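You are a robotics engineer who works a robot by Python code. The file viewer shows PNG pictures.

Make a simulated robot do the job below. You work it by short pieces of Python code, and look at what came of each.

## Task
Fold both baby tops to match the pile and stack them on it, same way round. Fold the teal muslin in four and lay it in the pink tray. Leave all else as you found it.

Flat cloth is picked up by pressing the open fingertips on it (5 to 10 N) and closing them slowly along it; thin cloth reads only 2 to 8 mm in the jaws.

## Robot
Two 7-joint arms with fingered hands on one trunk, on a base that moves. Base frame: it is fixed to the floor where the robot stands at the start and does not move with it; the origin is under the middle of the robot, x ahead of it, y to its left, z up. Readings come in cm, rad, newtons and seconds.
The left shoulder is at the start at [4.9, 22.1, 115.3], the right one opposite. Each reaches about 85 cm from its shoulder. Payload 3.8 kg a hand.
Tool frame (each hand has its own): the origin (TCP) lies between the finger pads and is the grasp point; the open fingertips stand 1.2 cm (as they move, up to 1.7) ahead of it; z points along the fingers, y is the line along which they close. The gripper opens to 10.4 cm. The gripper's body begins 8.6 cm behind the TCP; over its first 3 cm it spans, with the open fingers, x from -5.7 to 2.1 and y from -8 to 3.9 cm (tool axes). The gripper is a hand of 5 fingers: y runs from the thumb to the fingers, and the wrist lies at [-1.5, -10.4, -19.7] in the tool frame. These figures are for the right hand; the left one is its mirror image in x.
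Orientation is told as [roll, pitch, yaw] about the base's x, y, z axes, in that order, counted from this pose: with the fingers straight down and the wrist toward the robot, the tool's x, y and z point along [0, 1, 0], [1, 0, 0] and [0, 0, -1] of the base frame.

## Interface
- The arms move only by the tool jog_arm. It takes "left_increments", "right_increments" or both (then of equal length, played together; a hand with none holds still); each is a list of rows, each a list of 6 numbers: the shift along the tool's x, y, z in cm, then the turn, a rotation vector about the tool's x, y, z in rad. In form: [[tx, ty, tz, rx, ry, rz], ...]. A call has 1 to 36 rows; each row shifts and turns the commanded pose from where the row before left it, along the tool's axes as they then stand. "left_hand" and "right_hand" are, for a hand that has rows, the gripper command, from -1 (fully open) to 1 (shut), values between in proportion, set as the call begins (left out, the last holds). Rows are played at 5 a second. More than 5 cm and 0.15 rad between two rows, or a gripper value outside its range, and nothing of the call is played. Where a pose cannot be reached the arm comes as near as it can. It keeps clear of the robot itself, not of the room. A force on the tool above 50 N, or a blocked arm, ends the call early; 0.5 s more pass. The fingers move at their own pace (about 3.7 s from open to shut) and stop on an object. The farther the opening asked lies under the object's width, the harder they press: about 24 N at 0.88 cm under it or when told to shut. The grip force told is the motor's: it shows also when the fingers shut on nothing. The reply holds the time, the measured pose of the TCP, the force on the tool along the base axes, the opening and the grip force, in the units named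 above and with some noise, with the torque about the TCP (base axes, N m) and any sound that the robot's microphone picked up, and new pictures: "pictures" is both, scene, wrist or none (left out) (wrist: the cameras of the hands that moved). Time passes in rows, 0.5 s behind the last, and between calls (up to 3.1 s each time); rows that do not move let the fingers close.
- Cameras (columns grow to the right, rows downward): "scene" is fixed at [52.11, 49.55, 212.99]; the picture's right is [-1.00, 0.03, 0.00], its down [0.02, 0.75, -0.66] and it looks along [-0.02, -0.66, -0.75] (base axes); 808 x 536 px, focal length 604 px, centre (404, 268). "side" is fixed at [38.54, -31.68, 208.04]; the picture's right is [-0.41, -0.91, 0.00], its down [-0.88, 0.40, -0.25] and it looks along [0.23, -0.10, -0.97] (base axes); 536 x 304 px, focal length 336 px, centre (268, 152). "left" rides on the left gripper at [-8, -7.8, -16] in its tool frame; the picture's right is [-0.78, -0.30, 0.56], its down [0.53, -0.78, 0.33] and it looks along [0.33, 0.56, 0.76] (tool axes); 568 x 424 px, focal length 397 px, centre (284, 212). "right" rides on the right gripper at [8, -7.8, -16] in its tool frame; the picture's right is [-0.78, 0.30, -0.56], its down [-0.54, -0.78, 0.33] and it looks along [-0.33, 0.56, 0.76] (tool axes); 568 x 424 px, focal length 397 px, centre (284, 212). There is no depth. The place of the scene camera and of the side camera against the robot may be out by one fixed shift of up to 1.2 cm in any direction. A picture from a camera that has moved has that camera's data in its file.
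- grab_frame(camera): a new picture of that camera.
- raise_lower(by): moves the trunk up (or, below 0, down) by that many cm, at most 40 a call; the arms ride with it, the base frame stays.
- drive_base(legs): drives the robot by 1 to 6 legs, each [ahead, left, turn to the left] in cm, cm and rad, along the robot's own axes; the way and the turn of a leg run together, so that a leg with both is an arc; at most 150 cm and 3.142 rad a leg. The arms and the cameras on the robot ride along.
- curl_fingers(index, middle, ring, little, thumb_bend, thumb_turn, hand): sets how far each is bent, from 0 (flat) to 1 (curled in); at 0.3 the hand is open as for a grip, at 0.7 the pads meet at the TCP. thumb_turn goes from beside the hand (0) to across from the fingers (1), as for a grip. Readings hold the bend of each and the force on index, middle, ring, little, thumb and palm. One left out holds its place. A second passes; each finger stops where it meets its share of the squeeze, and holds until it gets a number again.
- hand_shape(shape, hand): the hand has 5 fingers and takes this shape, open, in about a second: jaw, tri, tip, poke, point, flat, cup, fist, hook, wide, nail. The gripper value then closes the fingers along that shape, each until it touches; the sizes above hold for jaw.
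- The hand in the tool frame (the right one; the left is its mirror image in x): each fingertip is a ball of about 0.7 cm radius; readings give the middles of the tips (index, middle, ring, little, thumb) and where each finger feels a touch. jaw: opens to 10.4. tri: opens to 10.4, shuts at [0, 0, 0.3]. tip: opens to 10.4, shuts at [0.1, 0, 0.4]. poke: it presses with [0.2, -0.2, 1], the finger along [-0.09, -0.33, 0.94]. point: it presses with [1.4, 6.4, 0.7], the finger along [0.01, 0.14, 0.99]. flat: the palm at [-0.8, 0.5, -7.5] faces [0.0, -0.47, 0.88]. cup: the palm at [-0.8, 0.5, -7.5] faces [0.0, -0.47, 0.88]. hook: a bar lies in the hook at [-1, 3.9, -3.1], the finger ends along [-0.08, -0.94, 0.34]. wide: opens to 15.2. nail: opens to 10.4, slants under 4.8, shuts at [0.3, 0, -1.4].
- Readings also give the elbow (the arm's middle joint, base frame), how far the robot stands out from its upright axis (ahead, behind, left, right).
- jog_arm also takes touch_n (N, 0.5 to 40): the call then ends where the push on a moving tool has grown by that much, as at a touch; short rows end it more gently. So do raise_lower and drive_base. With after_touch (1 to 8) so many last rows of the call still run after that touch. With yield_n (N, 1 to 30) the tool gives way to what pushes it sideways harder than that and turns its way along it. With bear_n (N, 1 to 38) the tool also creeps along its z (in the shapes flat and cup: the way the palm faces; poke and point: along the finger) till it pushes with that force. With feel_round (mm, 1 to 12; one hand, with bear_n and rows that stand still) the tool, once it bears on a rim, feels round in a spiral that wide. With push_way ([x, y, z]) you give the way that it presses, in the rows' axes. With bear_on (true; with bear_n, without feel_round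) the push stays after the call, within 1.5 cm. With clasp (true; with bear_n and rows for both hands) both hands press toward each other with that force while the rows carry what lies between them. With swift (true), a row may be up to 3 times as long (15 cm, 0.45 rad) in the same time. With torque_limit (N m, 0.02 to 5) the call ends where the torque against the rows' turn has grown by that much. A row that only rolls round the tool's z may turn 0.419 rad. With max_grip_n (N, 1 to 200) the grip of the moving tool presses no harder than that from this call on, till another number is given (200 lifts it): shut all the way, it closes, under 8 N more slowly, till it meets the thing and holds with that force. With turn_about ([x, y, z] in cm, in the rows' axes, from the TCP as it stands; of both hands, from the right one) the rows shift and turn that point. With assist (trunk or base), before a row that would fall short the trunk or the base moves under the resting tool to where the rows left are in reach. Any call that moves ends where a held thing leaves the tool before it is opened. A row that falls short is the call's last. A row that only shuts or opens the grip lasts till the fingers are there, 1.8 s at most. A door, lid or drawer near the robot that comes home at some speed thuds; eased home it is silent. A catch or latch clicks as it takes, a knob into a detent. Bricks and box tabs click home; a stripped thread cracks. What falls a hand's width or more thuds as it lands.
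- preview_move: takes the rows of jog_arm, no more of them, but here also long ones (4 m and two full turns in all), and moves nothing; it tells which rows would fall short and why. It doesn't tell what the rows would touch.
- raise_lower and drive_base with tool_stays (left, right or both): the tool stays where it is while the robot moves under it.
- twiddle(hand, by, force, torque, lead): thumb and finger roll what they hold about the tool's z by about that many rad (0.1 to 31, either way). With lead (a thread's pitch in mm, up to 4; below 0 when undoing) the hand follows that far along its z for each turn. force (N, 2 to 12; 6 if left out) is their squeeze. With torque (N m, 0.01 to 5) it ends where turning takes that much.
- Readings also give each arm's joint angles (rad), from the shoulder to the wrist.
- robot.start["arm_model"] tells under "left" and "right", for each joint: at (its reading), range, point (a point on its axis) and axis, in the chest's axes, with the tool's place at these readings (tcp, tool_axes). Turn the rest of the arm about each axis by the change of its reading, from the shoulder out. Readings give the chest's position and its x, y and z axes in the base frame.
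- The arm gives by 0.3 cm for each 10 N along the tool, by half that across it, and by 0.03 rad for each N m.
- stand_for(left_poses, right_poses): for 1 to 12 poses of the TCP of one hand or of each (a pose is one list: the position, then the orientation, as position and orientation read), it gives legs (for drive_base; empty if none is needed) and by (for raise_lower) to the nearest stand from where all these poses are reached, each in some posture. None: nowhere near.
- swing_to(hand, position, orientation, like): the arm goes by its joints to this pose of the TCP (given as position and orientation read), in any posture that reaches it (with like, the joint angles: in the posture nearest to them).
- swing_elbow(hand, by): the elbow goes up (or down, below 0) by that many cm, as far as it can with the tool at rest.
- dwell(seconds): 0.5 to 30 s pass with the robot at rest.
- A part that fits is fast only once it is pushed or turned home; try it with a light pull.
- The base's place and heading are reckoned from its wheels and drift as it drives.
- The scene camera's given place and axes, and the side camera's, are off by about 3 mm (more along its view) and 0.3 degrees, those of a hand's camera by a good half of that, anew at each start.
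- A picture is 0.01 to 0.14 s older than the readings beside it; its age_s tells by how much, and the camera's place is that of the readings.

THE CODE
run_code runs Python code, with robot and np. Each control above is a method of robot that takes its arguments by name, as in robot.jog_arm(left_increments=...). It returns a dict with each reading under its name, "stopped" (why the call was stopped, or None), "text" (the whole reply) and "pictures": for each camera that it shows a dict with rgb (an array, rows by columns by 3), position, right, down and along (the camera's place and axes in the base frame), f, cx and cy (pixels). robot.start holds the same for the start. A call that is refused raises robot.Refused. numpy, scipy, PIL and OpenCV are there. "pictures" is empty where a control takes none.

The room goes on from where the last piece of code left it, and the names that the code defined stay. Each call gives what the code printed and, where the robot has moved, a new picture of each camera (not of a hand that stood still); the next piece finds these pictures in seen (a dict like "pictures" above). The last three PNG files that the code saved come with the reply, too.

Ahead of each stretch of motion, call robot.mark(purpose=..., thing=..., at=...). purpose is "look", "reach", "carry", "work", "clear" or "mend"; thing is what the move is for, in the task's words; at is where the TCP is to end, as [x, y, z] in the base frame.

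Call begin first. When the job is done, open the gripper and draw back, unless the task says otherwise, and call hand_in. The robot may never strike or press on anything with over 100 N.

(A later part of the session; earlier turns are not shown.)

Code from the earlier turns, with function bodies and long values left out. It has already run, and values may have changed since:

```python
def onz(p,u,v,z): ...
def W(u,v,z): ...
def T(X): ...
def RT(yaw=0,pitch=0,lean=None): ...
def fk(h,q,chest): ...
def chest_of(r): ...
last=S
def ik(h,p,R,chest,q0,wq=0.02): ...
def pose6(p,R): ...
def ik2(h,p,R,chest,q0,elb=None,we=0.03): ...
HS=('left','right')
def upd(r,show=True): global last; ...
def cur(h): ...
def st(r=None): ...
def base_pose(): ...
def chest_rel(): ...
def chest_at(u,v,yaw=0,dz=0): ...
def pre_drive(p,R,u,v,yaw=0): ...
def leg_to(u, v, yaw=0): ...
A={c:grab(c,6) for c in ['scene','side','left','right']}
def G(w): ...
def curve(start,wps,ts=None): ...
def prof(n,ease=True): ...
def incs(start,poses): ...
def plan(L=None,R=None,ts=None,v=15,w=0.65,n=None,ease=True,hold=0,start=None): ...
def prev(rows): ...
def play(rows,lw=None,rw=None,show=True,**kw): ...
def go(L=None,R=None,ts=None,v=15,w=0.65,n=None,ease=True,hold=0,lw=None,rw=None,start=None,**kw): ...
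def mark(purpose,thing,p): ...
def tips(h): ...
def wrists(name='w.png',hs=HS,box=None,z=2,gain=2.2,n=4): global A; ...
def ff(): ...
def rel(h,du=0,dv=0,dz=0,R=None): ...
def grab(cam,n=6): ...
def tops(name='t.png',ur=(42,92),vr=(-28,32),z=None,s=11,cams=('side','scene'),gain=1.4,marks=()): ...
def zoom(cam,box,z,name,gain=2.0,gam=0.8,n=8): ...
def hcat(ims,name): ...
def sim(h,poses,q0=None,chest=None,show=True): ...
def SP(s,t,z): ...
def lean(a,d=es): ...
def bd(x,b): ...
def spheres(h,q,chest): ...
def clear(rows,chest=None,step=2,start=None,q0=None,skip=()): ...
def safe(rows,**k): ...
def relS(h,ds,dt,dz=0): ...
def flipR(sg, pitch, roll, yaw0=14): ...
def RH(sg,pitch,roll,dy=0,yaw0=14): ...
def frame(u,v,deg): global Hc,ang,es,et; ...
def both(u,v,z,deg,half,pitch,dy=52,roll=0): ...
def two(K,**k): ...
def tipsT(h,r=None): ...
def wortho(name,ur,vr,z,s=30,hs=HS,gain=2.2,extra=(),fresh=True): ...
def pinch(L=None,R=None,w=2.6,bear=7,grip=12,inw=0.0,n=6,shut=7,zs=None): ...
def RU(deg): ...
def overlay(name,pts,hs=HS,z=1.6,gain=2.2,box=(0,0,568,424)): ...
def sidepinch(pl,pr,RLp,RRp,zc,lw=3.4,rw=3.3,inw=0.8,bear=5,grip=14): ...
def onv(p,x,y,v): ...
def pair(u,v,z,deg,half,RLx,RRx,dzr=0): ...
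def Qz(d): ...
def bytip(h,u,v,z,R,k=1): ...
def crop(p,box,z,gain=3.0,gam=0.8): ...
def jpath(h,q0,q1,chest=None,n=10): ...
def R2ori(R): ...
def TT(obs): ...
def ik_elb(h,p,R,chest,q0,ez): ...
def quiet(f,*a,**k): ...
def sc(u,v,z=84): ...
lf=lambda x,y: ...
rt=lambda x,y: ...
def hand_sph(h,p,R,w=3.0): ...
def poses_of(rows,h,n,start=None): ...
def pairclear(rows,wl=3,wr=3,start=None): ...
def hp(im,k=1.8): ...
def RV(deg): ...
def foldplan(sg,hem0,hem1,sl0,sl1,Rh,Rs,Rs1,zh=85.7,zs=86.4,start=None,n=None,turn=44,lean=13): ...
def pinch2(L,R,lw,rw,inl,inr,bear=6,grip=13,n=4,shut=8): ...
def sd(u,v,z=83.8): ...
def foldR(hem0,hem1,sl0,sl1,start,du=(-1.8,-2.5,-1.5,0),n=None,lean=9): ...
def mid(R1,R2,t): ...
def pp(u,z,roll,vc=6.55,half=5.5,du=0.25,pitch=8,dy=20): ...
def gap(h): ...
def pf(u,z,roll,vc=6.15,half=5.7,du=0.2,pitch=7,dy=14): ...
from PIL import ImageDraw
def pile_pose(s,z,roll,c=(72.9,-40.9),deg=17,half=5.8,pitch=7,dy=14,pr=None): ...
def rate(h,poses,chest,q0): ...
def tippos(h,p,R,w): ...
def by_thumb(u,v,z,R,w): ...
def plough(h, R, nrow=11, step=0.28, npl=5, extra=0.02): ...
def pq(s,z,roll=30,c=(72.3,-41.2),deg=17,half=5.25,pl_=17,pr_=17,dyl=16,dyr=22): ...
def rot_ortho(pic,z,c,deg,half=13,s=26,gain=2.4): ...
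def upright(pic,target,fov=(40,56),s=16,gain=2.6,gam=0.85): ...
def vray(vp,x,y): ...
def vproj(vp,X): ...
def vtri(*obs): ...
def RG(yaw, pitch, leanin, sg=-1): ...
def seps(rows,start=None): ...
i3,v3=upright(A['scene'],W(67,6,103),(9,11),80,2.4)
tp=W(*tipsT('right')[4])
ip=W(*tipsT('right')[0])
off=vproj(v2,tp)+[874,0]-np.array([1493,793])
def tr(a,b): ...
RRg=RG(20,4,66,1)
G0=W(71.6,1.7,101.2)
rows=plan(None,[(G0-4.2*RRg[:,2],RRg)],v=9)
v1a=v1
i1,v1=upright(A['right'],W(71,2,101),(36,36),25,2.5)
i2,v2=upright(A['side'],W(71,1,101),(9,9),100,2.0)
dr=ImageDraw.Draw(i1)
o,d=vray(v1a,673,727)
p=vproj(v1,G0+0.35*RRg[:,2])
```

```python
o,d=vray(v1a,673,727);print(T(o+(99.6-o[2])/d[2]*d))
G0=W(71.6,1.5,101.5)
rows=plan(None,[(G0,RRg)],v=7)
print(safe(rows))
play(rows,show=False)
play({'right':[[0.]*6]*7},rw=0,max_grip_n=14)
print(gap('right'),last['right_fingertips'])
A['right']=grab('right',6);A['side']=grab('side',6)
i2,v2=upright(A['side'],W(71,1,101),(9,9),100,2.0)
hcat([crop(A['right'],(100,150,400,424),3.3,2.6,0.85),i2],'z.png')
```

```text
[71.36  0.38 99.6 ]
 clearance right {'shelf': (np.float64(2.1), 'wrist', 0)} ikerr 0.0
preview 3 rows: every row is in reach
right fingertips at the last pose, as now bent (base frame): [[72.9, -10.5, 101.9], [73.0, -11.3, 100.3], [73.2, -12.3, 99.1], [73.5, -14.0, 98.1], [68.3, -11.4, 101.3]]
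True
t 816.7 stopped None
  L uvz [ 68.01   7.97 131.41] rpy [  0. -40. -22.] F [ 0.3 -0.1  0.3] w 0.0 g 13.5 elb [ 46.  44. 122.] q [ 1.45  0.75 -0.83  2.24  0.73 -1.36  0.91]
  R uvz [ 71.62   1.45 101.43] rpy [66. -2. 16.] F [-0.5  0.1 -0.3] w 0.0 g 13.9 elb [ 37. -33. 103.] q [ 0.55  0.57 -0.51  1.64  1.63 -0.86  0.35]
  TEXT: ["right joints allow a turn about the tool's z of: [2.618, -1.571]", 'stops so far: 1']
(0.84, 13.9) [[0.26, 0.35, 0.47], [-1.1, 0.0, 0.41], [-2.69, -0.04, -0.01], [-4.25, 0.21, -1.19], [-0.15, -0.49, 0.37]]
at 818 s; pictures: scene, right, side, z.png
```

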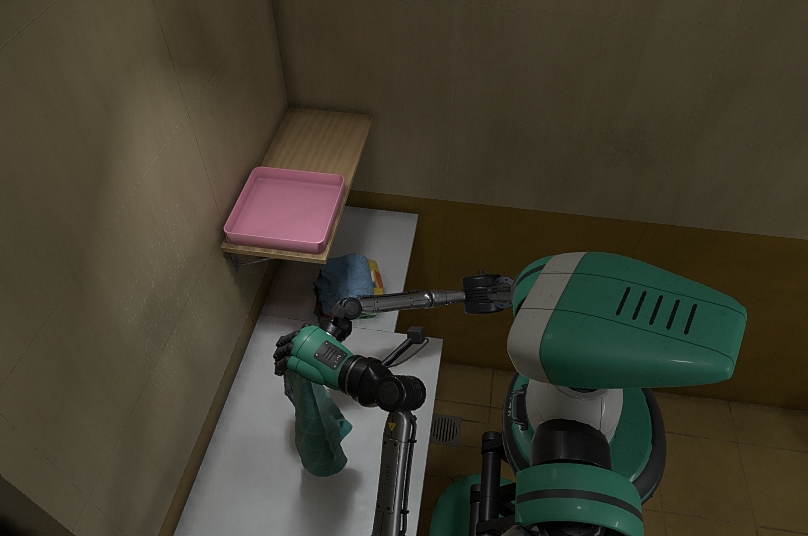

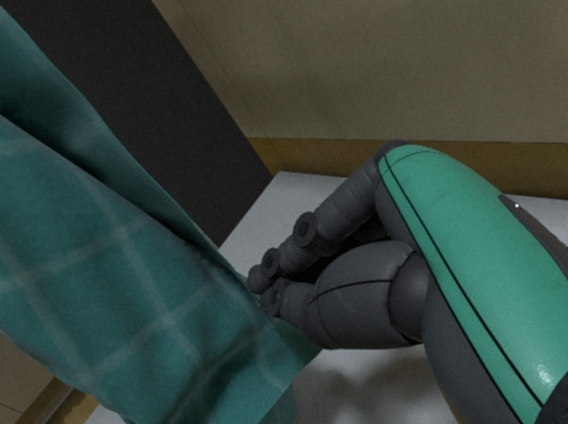

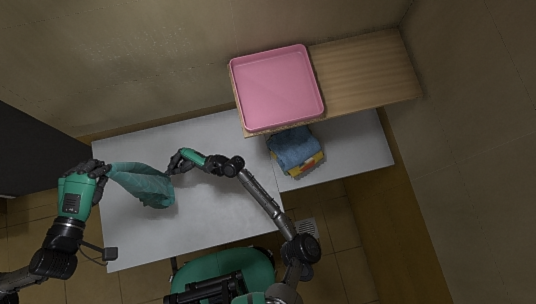

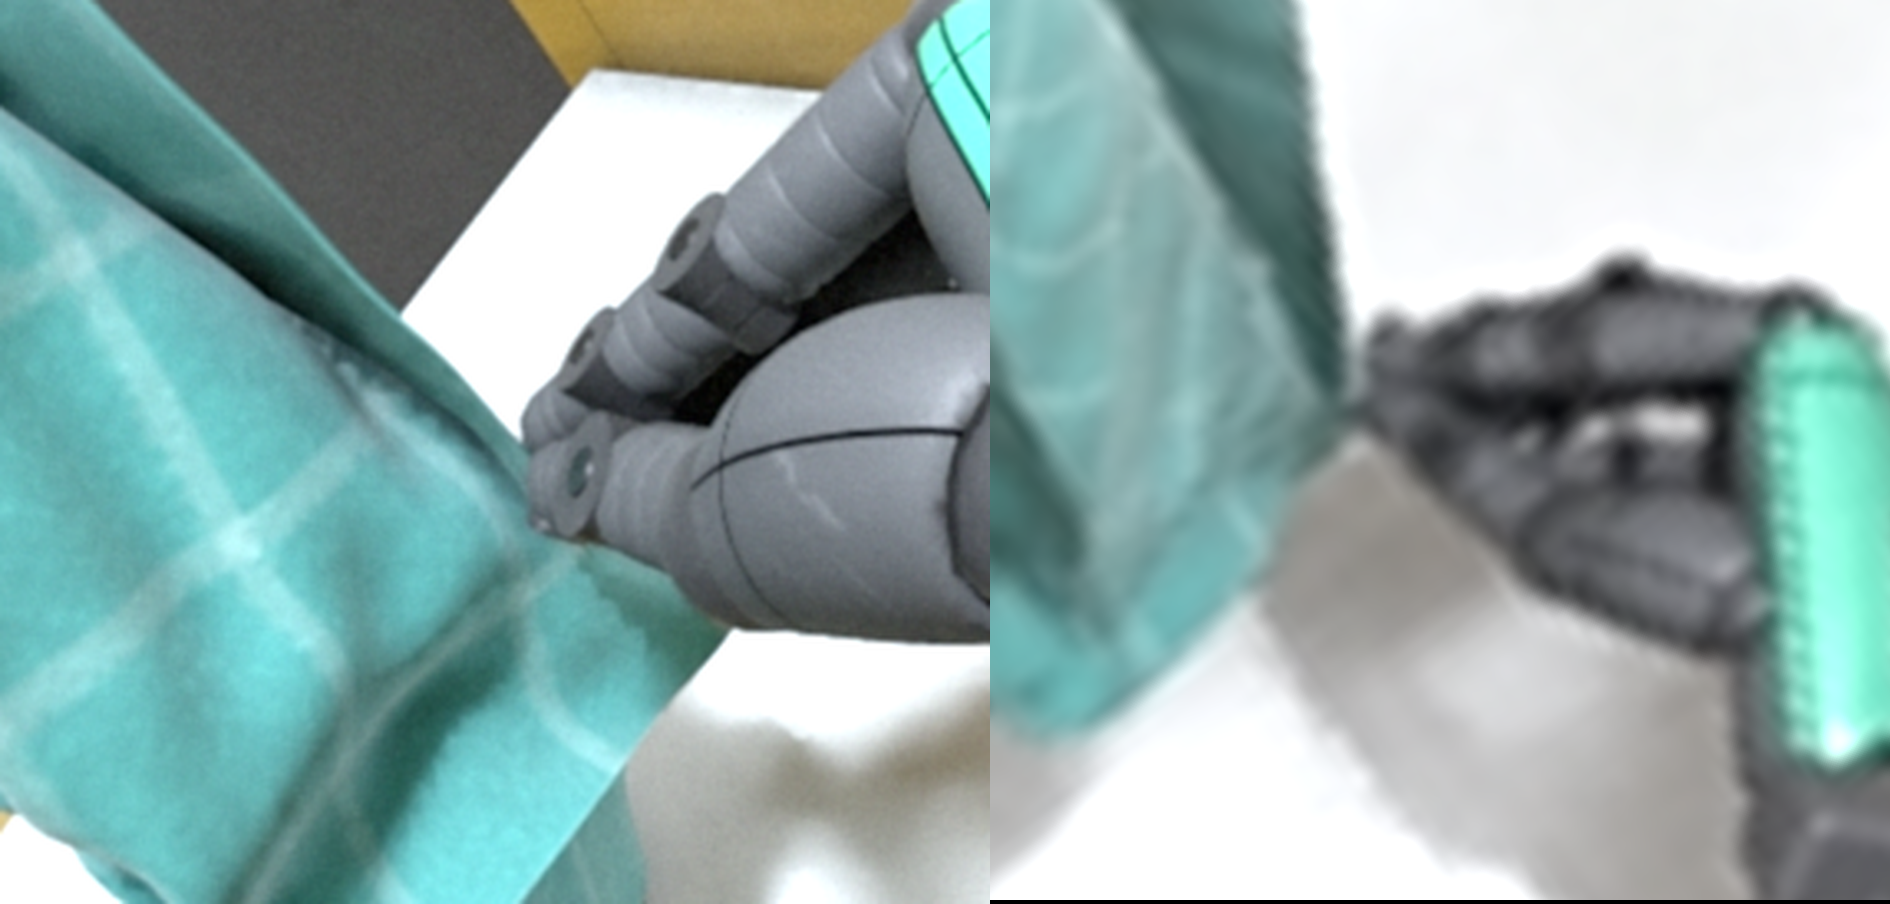

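```python
pc=A['right'];vc=dict(position=np.array(pc['position']),along=np.array(pc['along']),right=np.array(pc['right']),down=np.array(pc['down']),f=pc['f'],cx=pc['cx'],cy=pc['cy'])
cv=lambda x,y:(x/3.3+100,y/3.3+150)
print('cross1',vtri((v1a,492,585),(v1,225,285),(vc,*cv(238,540))))
print('cross near roll',vtri((v1a,590,597),(v1,420,315),(vc,*cv(385,410))))
print('cross2',vtri((v1a,550,428),(v1,305,25),(vc,*cv(78,258))))
# the free edge: cross the side-camera outline with the hand-camera outline
A['side']=grab('side',12);A['right']=grab('right',12)
i1,v1b=upright(A['right'],W(71.5,3,103),(40,40),22,2.6)
i2,v2=upright(A['side'],W(71,3,103),(9,9),100,2.0)
dr=ImageDraw.Draw(i2)
for t in tipsT('right'):
    p=vproj(v2,W(*t));dr.ellipse([p[0]-4,p[1]-4,p[0]+4,p[1]+4],outline='red')
hcat([i1,i2],'z.png')
```

```text
cross1 (array([ 67.7,   4.5, 102.9]), [0.2, 0.14, 0.23])
cross near roll (array([ 70.7,   4.2, 102.1]), [0.46, 0.2, 0.33])
cross2 (array([ 69.3,   4.8, 107.4]), [0.17, 0.06, 0.22])
at 820 s; pictures: z.png
```

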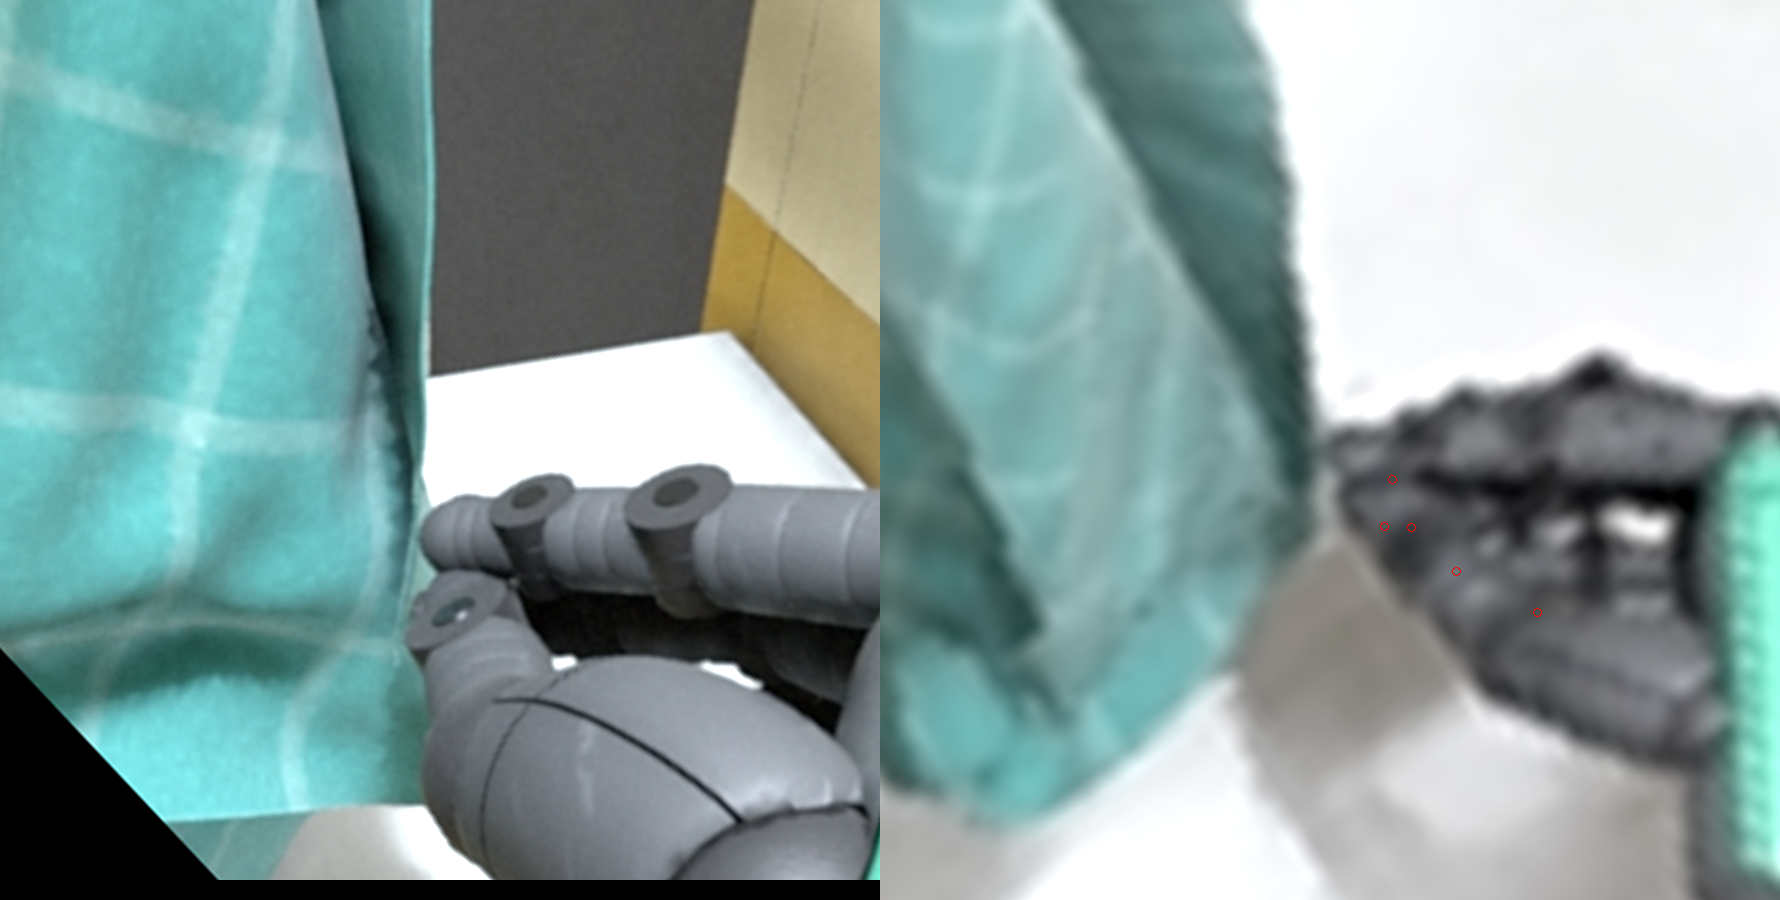

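```python
mark('mend','second corner of the teal muslin',W(71.6,3.0,101.3))
play({'right':[[0.]*6]*6},rw=3.0,show=False)
A['side']=grab('side',10);A['right']=grab('right',10)
i1,v1c=upright(A['right'],W(71.5,3,101.5),(36,36),25,2.6)
i2,v2=upright(A['side'],W(71,3,103),(9,9),100,2.0)
dr=ImageDraw.Draw(i2)
for t in tipsT('right'):
    p=vproj(v2,W(*t));dr.ellipse([p[0]-4,p[1]-4,p[0]+4,p[1]+4],outline='red')
dr=ImageDraw.Draw(i1)
o,d=vray(v1a,673,727)
for zz in np.arange(96,103,1.):
    X=o+(zz-o[2])/d[2]*d;p=vproj(v1c,X);dr.ellipse([p[0]-3,p[1]-3,p[0]+3,p[1]+3],outline='red');dr.text((p[0]+5,p[1]),str(zz),fill='red')
hcat([i1,i2],'z.png');print(tipsT('right'))
```

```text
[array([ 73.51,   2.71, 101.97]), array([ 73.92,   2.08, 100.34]), array([74.14,  1.02, 98.95]), array([74.86, -0.54, 98.11]), array([ 69.28,   1.1 , 101.25])]
at 822 s; pictures: scene, right, side, z.png
```

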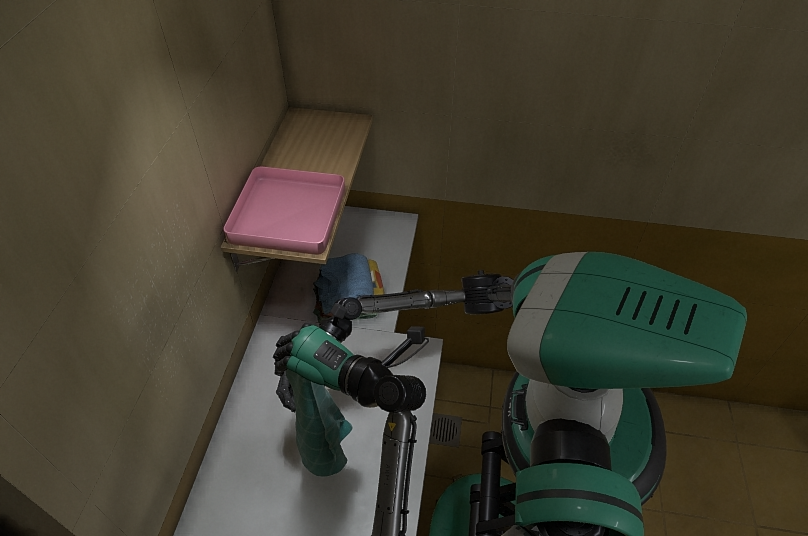

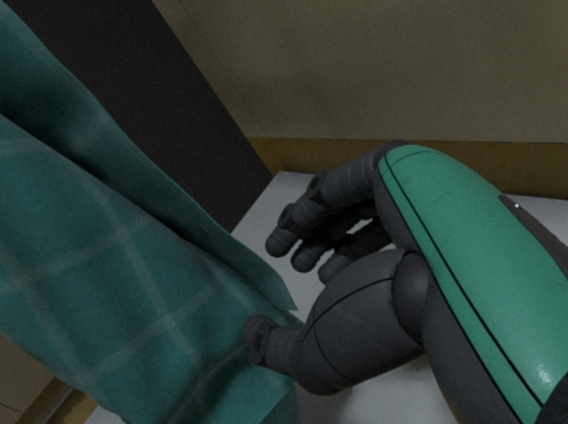

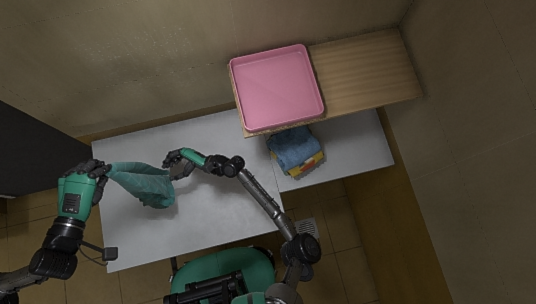

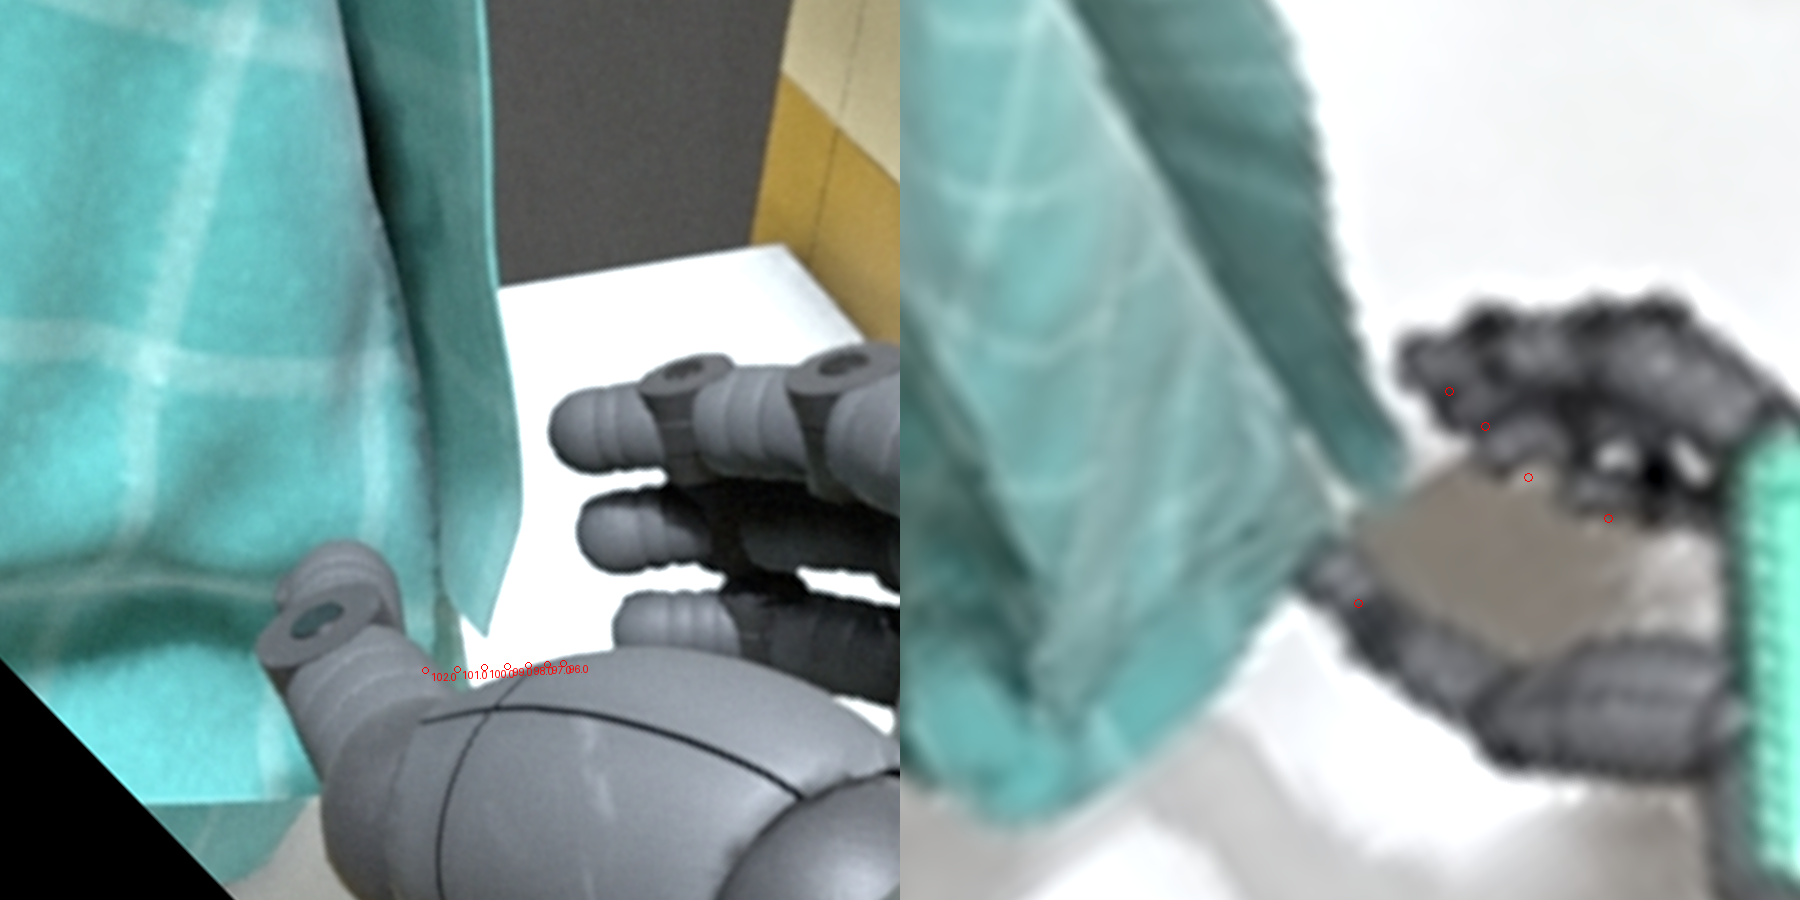

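```python
f=lambda x,y:(x-900+21,y+30)
print('C',vtri((v1c,486,636),(v2,*f(1378,505))),vtri((v1c,486,636),(v1a,673,727)))
print('bend',vtri((v1c,521,520),(v2,*f(1405,455))),vtri((v1c,521,520),(v1a,698,660)))
print('edge',vtri((v1c,495,270),(v2,*f(1352,320))))
print('CB',vtri((v1c,445,590),(v2,*f(1340,470))))
print('thumb',vtri((v1c,340,588),(v2,*f(1335,572))),'index',vtri((v1c,592,430),(v2,*f(1430,362))))
```

```text
C (array([71.8,  2.3, 98. ]), [0.1, 0.1]) (array([ 71.2,   0.3, 100.1]), [0.22, 0.22])
bend (array([ 72.2,   2. , 100.8]), [0.09, 0.09]) (array([ 71.6,   0.3, 102.3]), [0.13, 0.13])
edge (array([ 72.5,   3.9, 103.9]), [0.05, 0.05])
CB (array([71.6,  3.3, 98.2]), [0.06, 0.06])
thumb (array([ 69.3,   1.2, 101. ]), [0.02, 0.02]) index (array([ 73.7,   2.8, 101.5]), [0.01, 0.01])
at 822 s; pictures: none, as the robot has not moved
```

```python
G0=W(72.0,3.2,100.45)
play(plan(None,[(G0,RRg)],n=3),show=False)
play({'right':[[0.]*6]*7},rw=0,max_grip_n=14)
print(gap('right'),last['right_fingertips'])
A['right']=grab('right',6);A['side']=grab('side',6)
i2,v2=upright(A['side'],W(71,3,101),(9,9),100,2.0)
hcat([crop(A['right'],(100,150,400,424),3.3,2.6,0.85),i2],'z.png')
```

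```text
t 826.4 stopped None
  L uvz [ 68.01   7.97 131.41] rpy [  0. -40. -22.] F [0.2 0.  0.2] w 0.0 g 14.3 elb [ 46.  44. 122.] q [ 1.45  0.75 -0.83  2.24  0.73 -1.36  0.91]
  R uvz [ 71.94   3.26 100.49] rpy [66. -2. 16.] F [-0.4  0.2 -0.8] w 0.0 g 14.0 elb [ 37. -31. 102.] q [ 0.56  0.52 -0.54  1.61  1.59 -0.84  0.35]
  TEXT: ["right joints allow a turn about the tool's z of: [2.443, -1.571]", 'stops so far: 1']
(1.07, 14.0) [[0.21, 0.12, 0.2], [-1.12, -0.1, 0.35], [-2.8, -0.08, 0.14], [-4.27, 0.11, -1.16], [-0.17, -0.95, 0.39]]
at 826 s; pictures: scene, right, side, z.png
```

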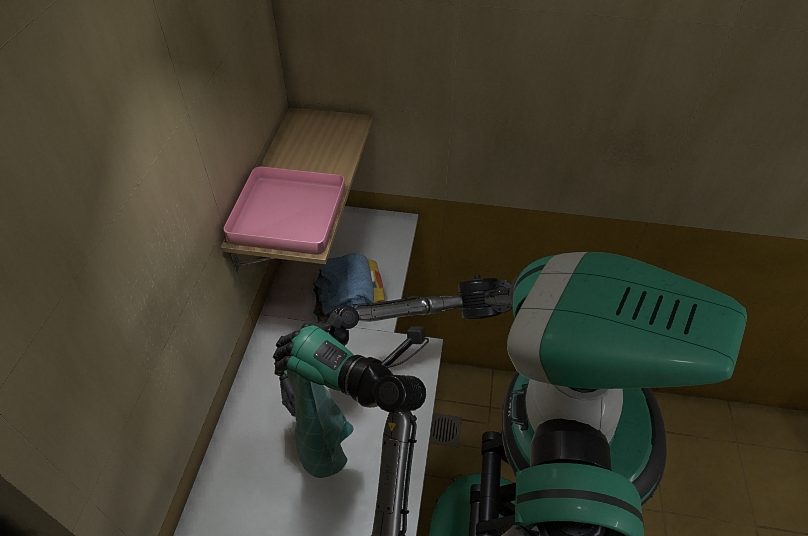

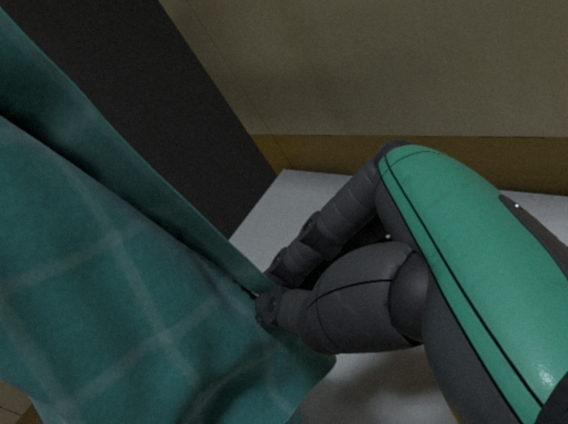

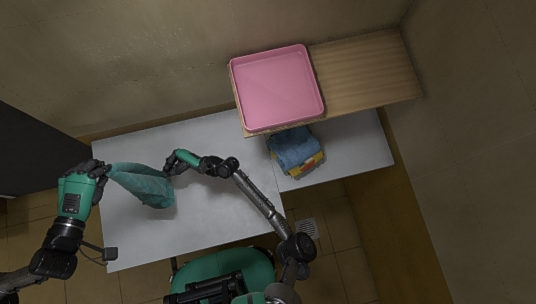

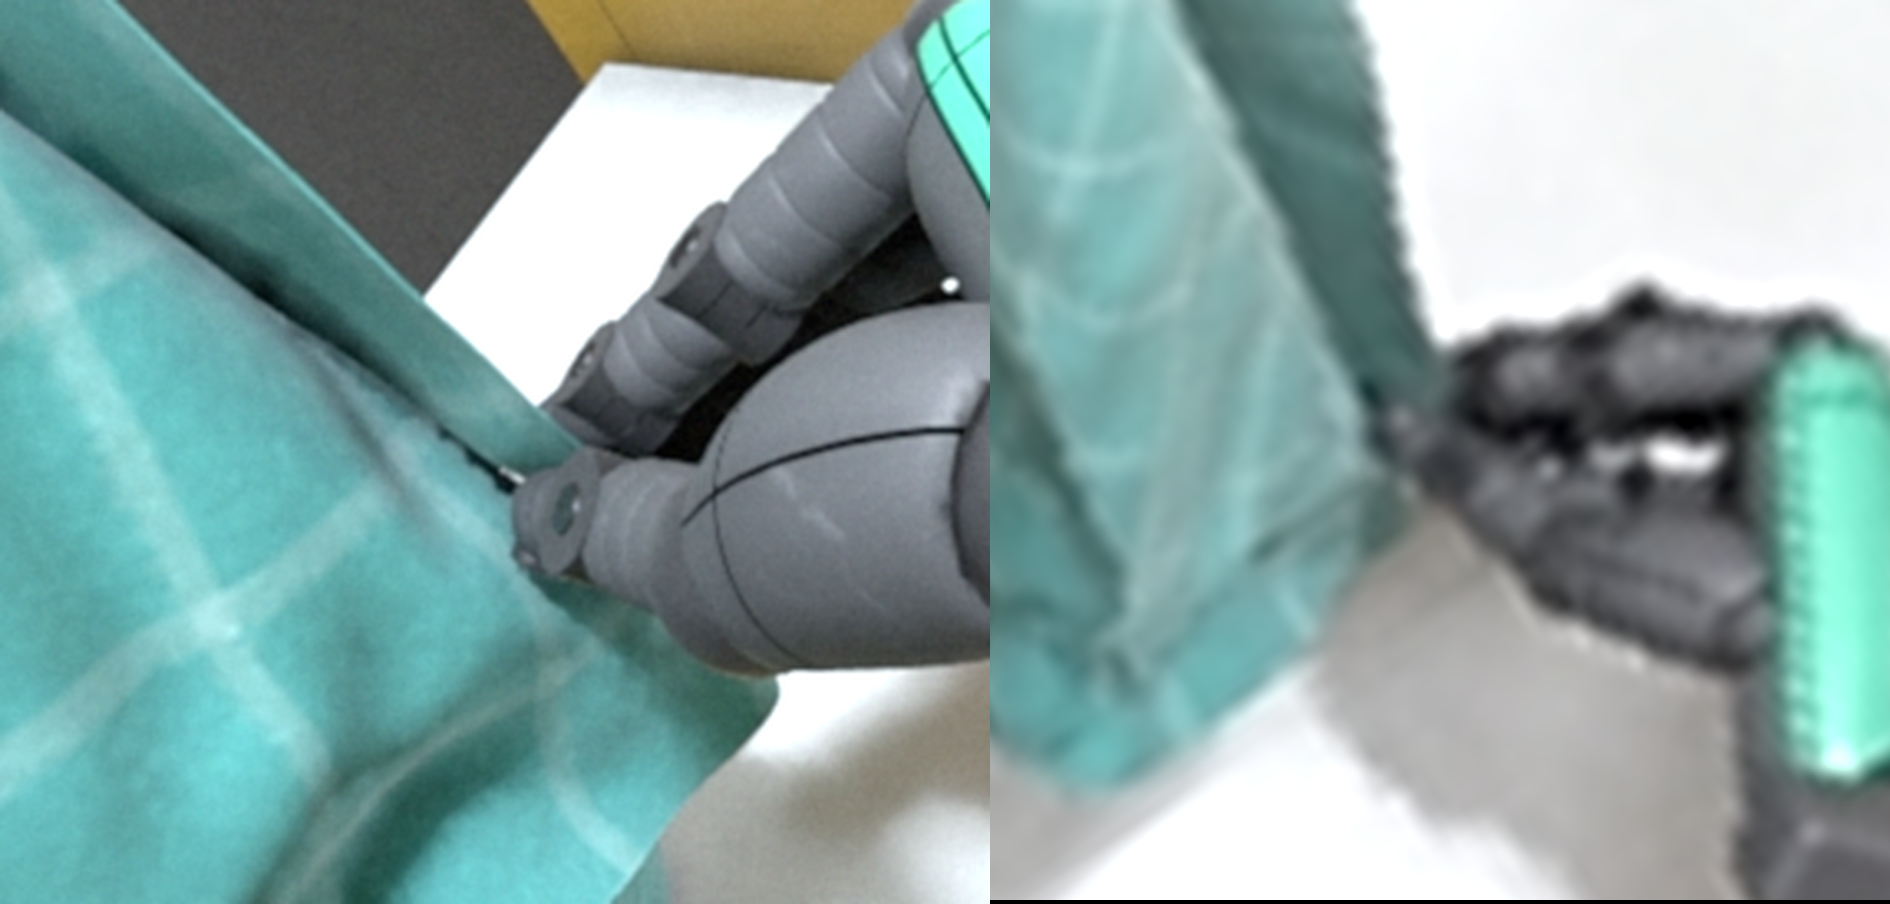

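```python
RLd=RT(-65,28);RRd=RG(28,32,12,1)
R0r=cur('right')[1];R0l=cur('left')[1]
Lp=[(W(68,13.5,129),mid(R0l,RLd,0.35)),(W(68,20.5,125),mid(R0l,RLd,0.75)),(W(68,24,121),RLd)]
Rp_=[(W(69.5,-1.5,105),mid(R0r,RRd,0.35)),(W(68,-5.5,113),mid(R0r,RRd,0.75)),(W(68,-6,121),RRd)]
rows=plan(Lp,Rp_,v=13,w=0.55)
ok=safe(rows);print(ok,pairclear(rows,0,0),seps(rows));sim('left',Lp);sim('right',Rp_)
if ok and seps(rows).max()<31.7:
    mark('work','teal muslin (spread)',Rp_[-1][0])
    play(rows)
    robot.dwell(seconds=0.8)
    print(gap('left'),gap('right'))
    for c in ('left','right','scene','side'): A[c]=grab(c,4)
    i2,v2=upright(A['scene'],W(68,8,106),(16,20),44,2.2);i3,v3=upright(A['side'],W(68,8,110),(34,26),34,2.2)
    hcat([i2,i3],'z4.png');wrists('w.png',box=(0,0,568,424),z=1.4,gain=2.6)
```

```text
clearance left {} ikerr 0.0
 clearance right {} ikerr 0.0
preview 15 rows: every row is in reach
left fingertips at the last pose, as now bent (base frame): [[71.2, 10.8, 120.9], [72.3, 11.4, 120.8], [73.9, 12.1, 121.0], [75.2, 12.9, 122.1], [71.5, 12.0, 120.3]]
right fingertips at the last pose, as now bent (base frame): [[65.9, -18.0, 120.8], [66.2, -19.2, 120.3], [66.5, -20.9, 120.2], [66.5, -22.7, 121.1], [65.2, -18.5, 120.1]]
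 hand-hand (21.2, 'tip', 'cam', 0)
True 21.2 [31.3 30.9 30.2 29.4 28.6 28.1 27.9 28.2 28.6 28.7 28.9 29.3 29.7 29.9 30. ]
[ 68.  14. 129.] q [ 1.47  1.11 -0.88  2.19  1.25 -0.91  0.53] err 0.0 elb [ 38.  51. 123.] wr [ 53.  27. 139.]
[ 68.  20. 125.] q [ 0.94  1.05 -0.33  1.98  1.74 -1.09 -0.23] err 0.0 elb [ 36.  51. 116.] wr [ 58.  37. 137.]
[ 68.  24. 121.] q [ 0.85  1.   -0.27  1.82  1.92 -1.27 -0.56] err 0.0 elb [ 36.  50. 114.] wr [ 62.  41. 134.]
[ 70.  -2. 105.] q [ 0.53  0.78 -0.51  1.96  1.34 -0.78  0.52] err 0.0 elb [ 35. -38. 105.] wr [ 61. -20. 114.]
[ 68.  -6. 113.] q [ 0.78  1.12 -0.64  2.23  1.1  -0.74  0.78] err 0.0 elb [ 34. -44. 115.] wr [ 55. -20. 124.]
[ 68.  -6. 121.] q [ 1.21  1.17 -0.85  2.29  1.02 -0.87  0.88] err 0.0 elb [ 36. -44. 120.] wr [ 53. -18. 132.]
t 829.8 stopped None
  L uvz [ 68.01  24.03 121.04] rpy [  0. -28. -65.] F [-0.2 -0.5  0.3] w 0.0 g 13.5 elb [ 35.  52. 118.] q [ 0.99  1.16 -0.49  1.82  2.07 -1.14 -0.62]
  R uvz [ 67.98  -6.14 120.96] rpy [ 14. -31.  20.] F [-0.3  0.3 -1. ] w 0.0 g 14.2 elb [ 38. -41. 112.] q [ 0.85  0.93 -0.43  2.29  0.97 -1.1   0.7 ]
  TEXT: ["left joints allow a turn about the tool's z of: [2.443, -3.491]", "right joints allow a turn about the tool's z of: [2.094, -3.665]", 'stops so far: 1']
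(1.21, 13.5) (1.07, 14.2)
at 832 s; pictures: scene, right, left, side, z4.png, w.png
```

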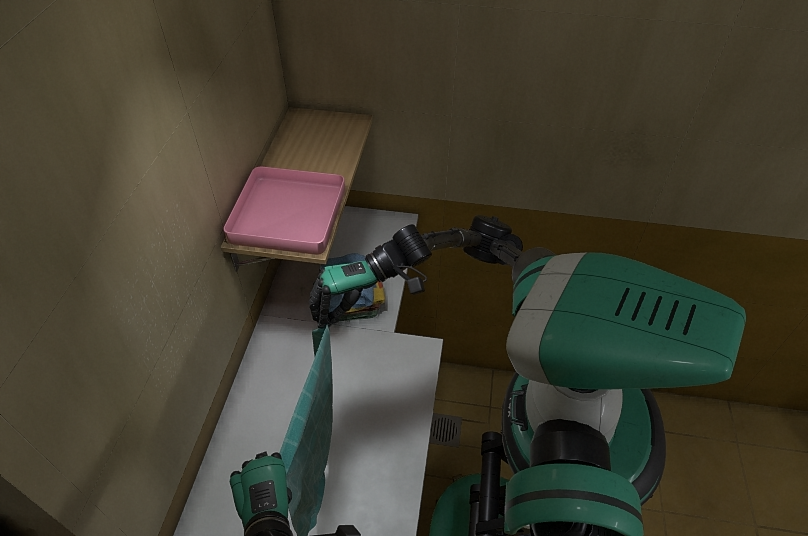

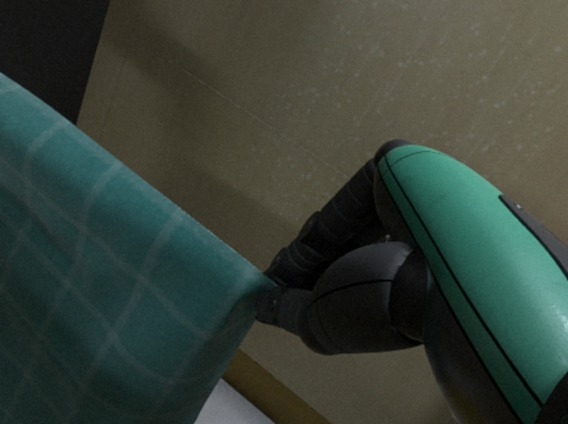

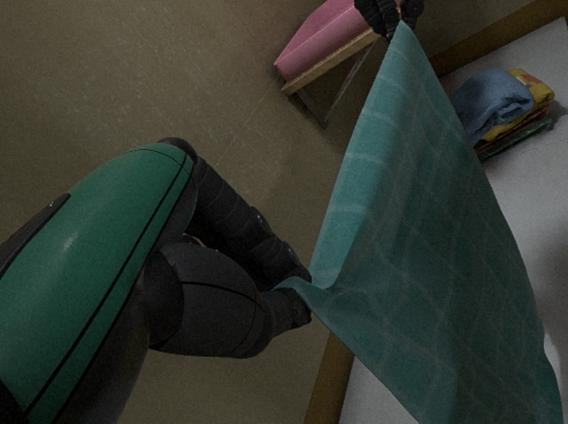

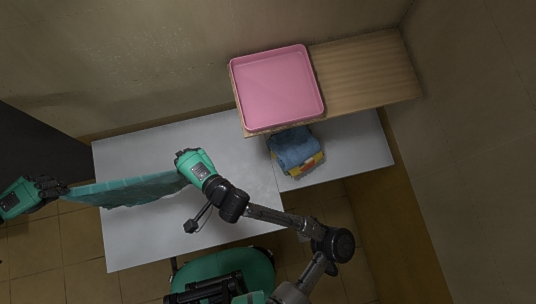

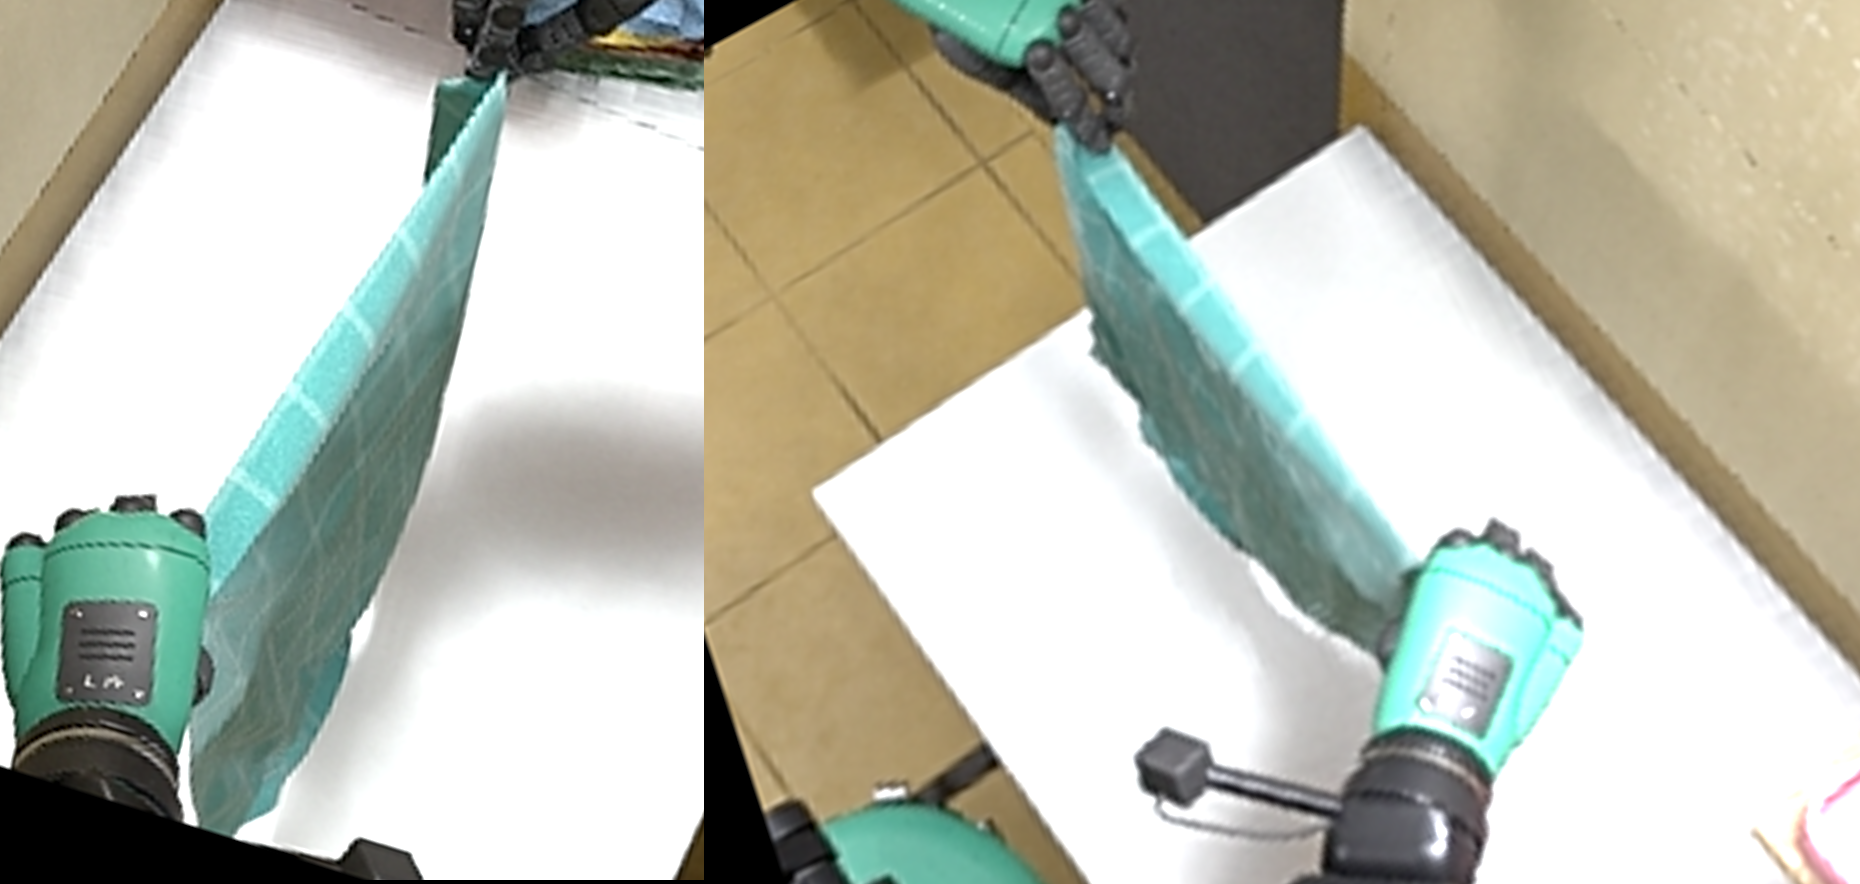

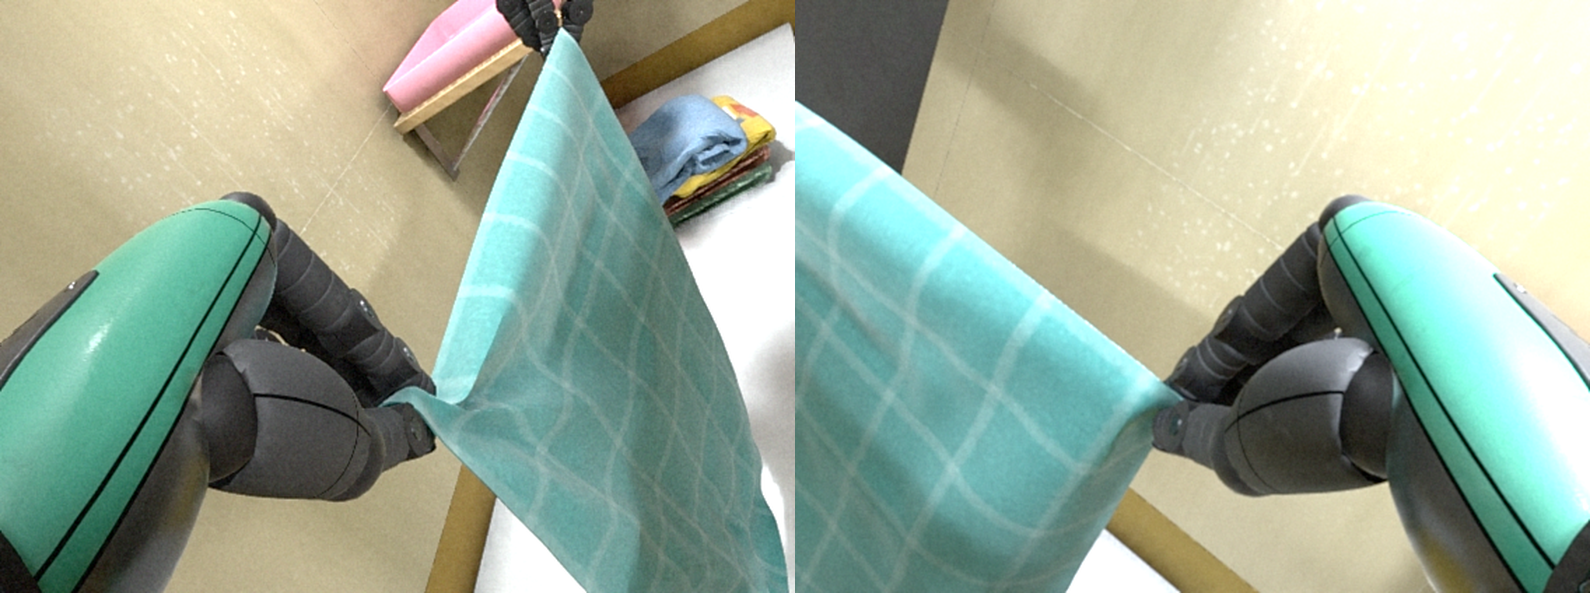

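```python
print(T(np.array(last['chest position'])),T(base_pose()[0]))
SEP=30.6
def duo(u,v,z,deg,RLx,RRx,sep=SEP,dz=0):
    # deg: heading of the line left->right hand, turned CCW from -v
    a=np.radians(deg);d=np.array([np.sin(a),-np.cos(a)])*sep/2
    return (W(u-d[0],v-d[1],z),RLx),(W(u+d[0],v+d[1],z+dz),RRx)
ch=chest_at(23,8)
K=[duo(69,15,120.5,45,RT(-72,22),RG(42,22,10,1)),duo(68,18.5,118.5,90,RH(-1,18,5,8,0),RG(52,16,-8,1))]
K+=[duo(68,14,111,90,RH(-1,18,5,8,0),RG(52,16,-8,1)),duo(68,1,101,90,RH(-1,18,5,8,0),RG(45,20,-8,1)),duo(68,8,96,90,RH(-1,26,8,8,0),RG(50,8,-18,1)),duo(68,15,85.5,90,RH(-1,35,8,8,0),RG(55,-2,-25,1))]
for i,h in enumerate(HS):
    print(h);sim(h,[k[i] for k in K],chest=ch);print(rate(h,[k[i] for k in K],ch,last[h+'_joint angles']))
print([T(k[1][1][:,2]) for k in K])
for c in ('left','right','scene','side'): A[c]=grab(c,6)
for z in (87,88,89): print(z,T(onz(A['scene'],313.5,332,z)),T(onz(A['side'],101,208,z)))
```

```text
[ 18.81   3.94 123.68] [20.06  4.01  0.  ]
left
[ 58.  26. 120.] q [ 1.36  1.59 -0.93  2.21  2.41 -1.01 -0.69] err 0.0 elb [ 28.  59. 125.] wr [ 54.  43. 135.]
[ 53.  18. 118.] q [ 0.66  1.16 -0.12  2.43  2.01 -1.22 -0.38] err 0.0 elb [ 35.  57. 115.] wr [ 51.  35. 134.]
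[ 53.  14. 111.] q [ 0.66  1.17 -0.45  2.5   1.77 -1.   -0.38] err 0.18 elb [ 35.  56. 114.] wr [ 51.  30. 126.]
[ 53.   1. 101.] q [ 0.83  0.75 -1.09  2.37  1.05 -0.9  -0.06] err 0.0 elb [ 43.  48. 108.] wr [ 51.  17. 116.]
[53.  8. 96.] q [ 0.35  1.03 -0.81  2.39  1.35 -0.6  -0.66] err 0.0 elb [ 32.  54. 108.] wr [ 50.  26. 109.]
[53. 15. 86.] q [-0.32  0.61 -0.18  2.05  1.74 -0.99 -1.59] err 0.0 elb [ 20.  46. 100.] wr [50. 35. 95.]
((np.float64(3.0), 'thumb', 'table'), np.float64(0.18), array([-0.32,  0.61, -0.18,  2.05,  1.74, -0.99, -1.59]))
right
[ 80.   4. 120.] q [ 1.41  0.71 -0.96  1.69  1.38 -1.01  0.27] err 0.0 elb [ 49. -31. 120.] wr [ 70. -10. 134.]
[ 83.  19. 118.] q [ 1.64  0.25 -1.24  1.3   1.26 -0.98  0.09] err 0.0 elb [ 55. -19. 125.] wr [ 73.   7. 135.]
[ 83.  14. 111.] q [ 1.42  0.39 -1.18  1.45  1.15 -0.93  0.05] err 0.0 elb [ 53. -23. 119.] wr [ 73.   2. 127.]
[ 83.   1. 101.] q [ 1.    0.69 -0.95  1.66  1.01 -0.78 -0.06] err 0.0 elb [ 46. -31. 111.] wr [ 71. -10. 116.]
[83.  8. 96.] q [ 1.11  0.44 -1.16  1.51  0.75 -0.93  0.03] err 0.0 elb [ 50. -24. 111.] wr [ 72.   1. 114.]
[83. 15. 86.] q [ 1.09  0.1  -1.33  1.1   0.55 -0.88  0.06] err 0.0 elb [ 51. -14. 109.] wr [ 72.  11. 104.]
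((np.float64(5.5), 'knuck', 'table'), np.float64(0.0), array([ 1.09,  0.1 , -1.33,  1.1 ,  0.55, -0.88,  0.06]))
[array([ 0.17,  0.37, -0.91]), array([ 0.28,  0.13, -0.95]), array([ 0.28,  0.13, -0.95]), array([ 0.33,  0.15, -0.93]), array([ 0.32, -0.09, -0.94]), array([ 0.33, -0.27, -0.91])]
87 [ 78.6  -25.58  87.  ] [68.46 31.45 87.  ]
88 [ 78.31 -24.91  88.  ] [68.25 30.99 88.  ]
89 [ 78.03 -24.24  89.  ] [68.05 30.54 89.  ]
at 832 s; pictures: none, as the robot has not moved
```

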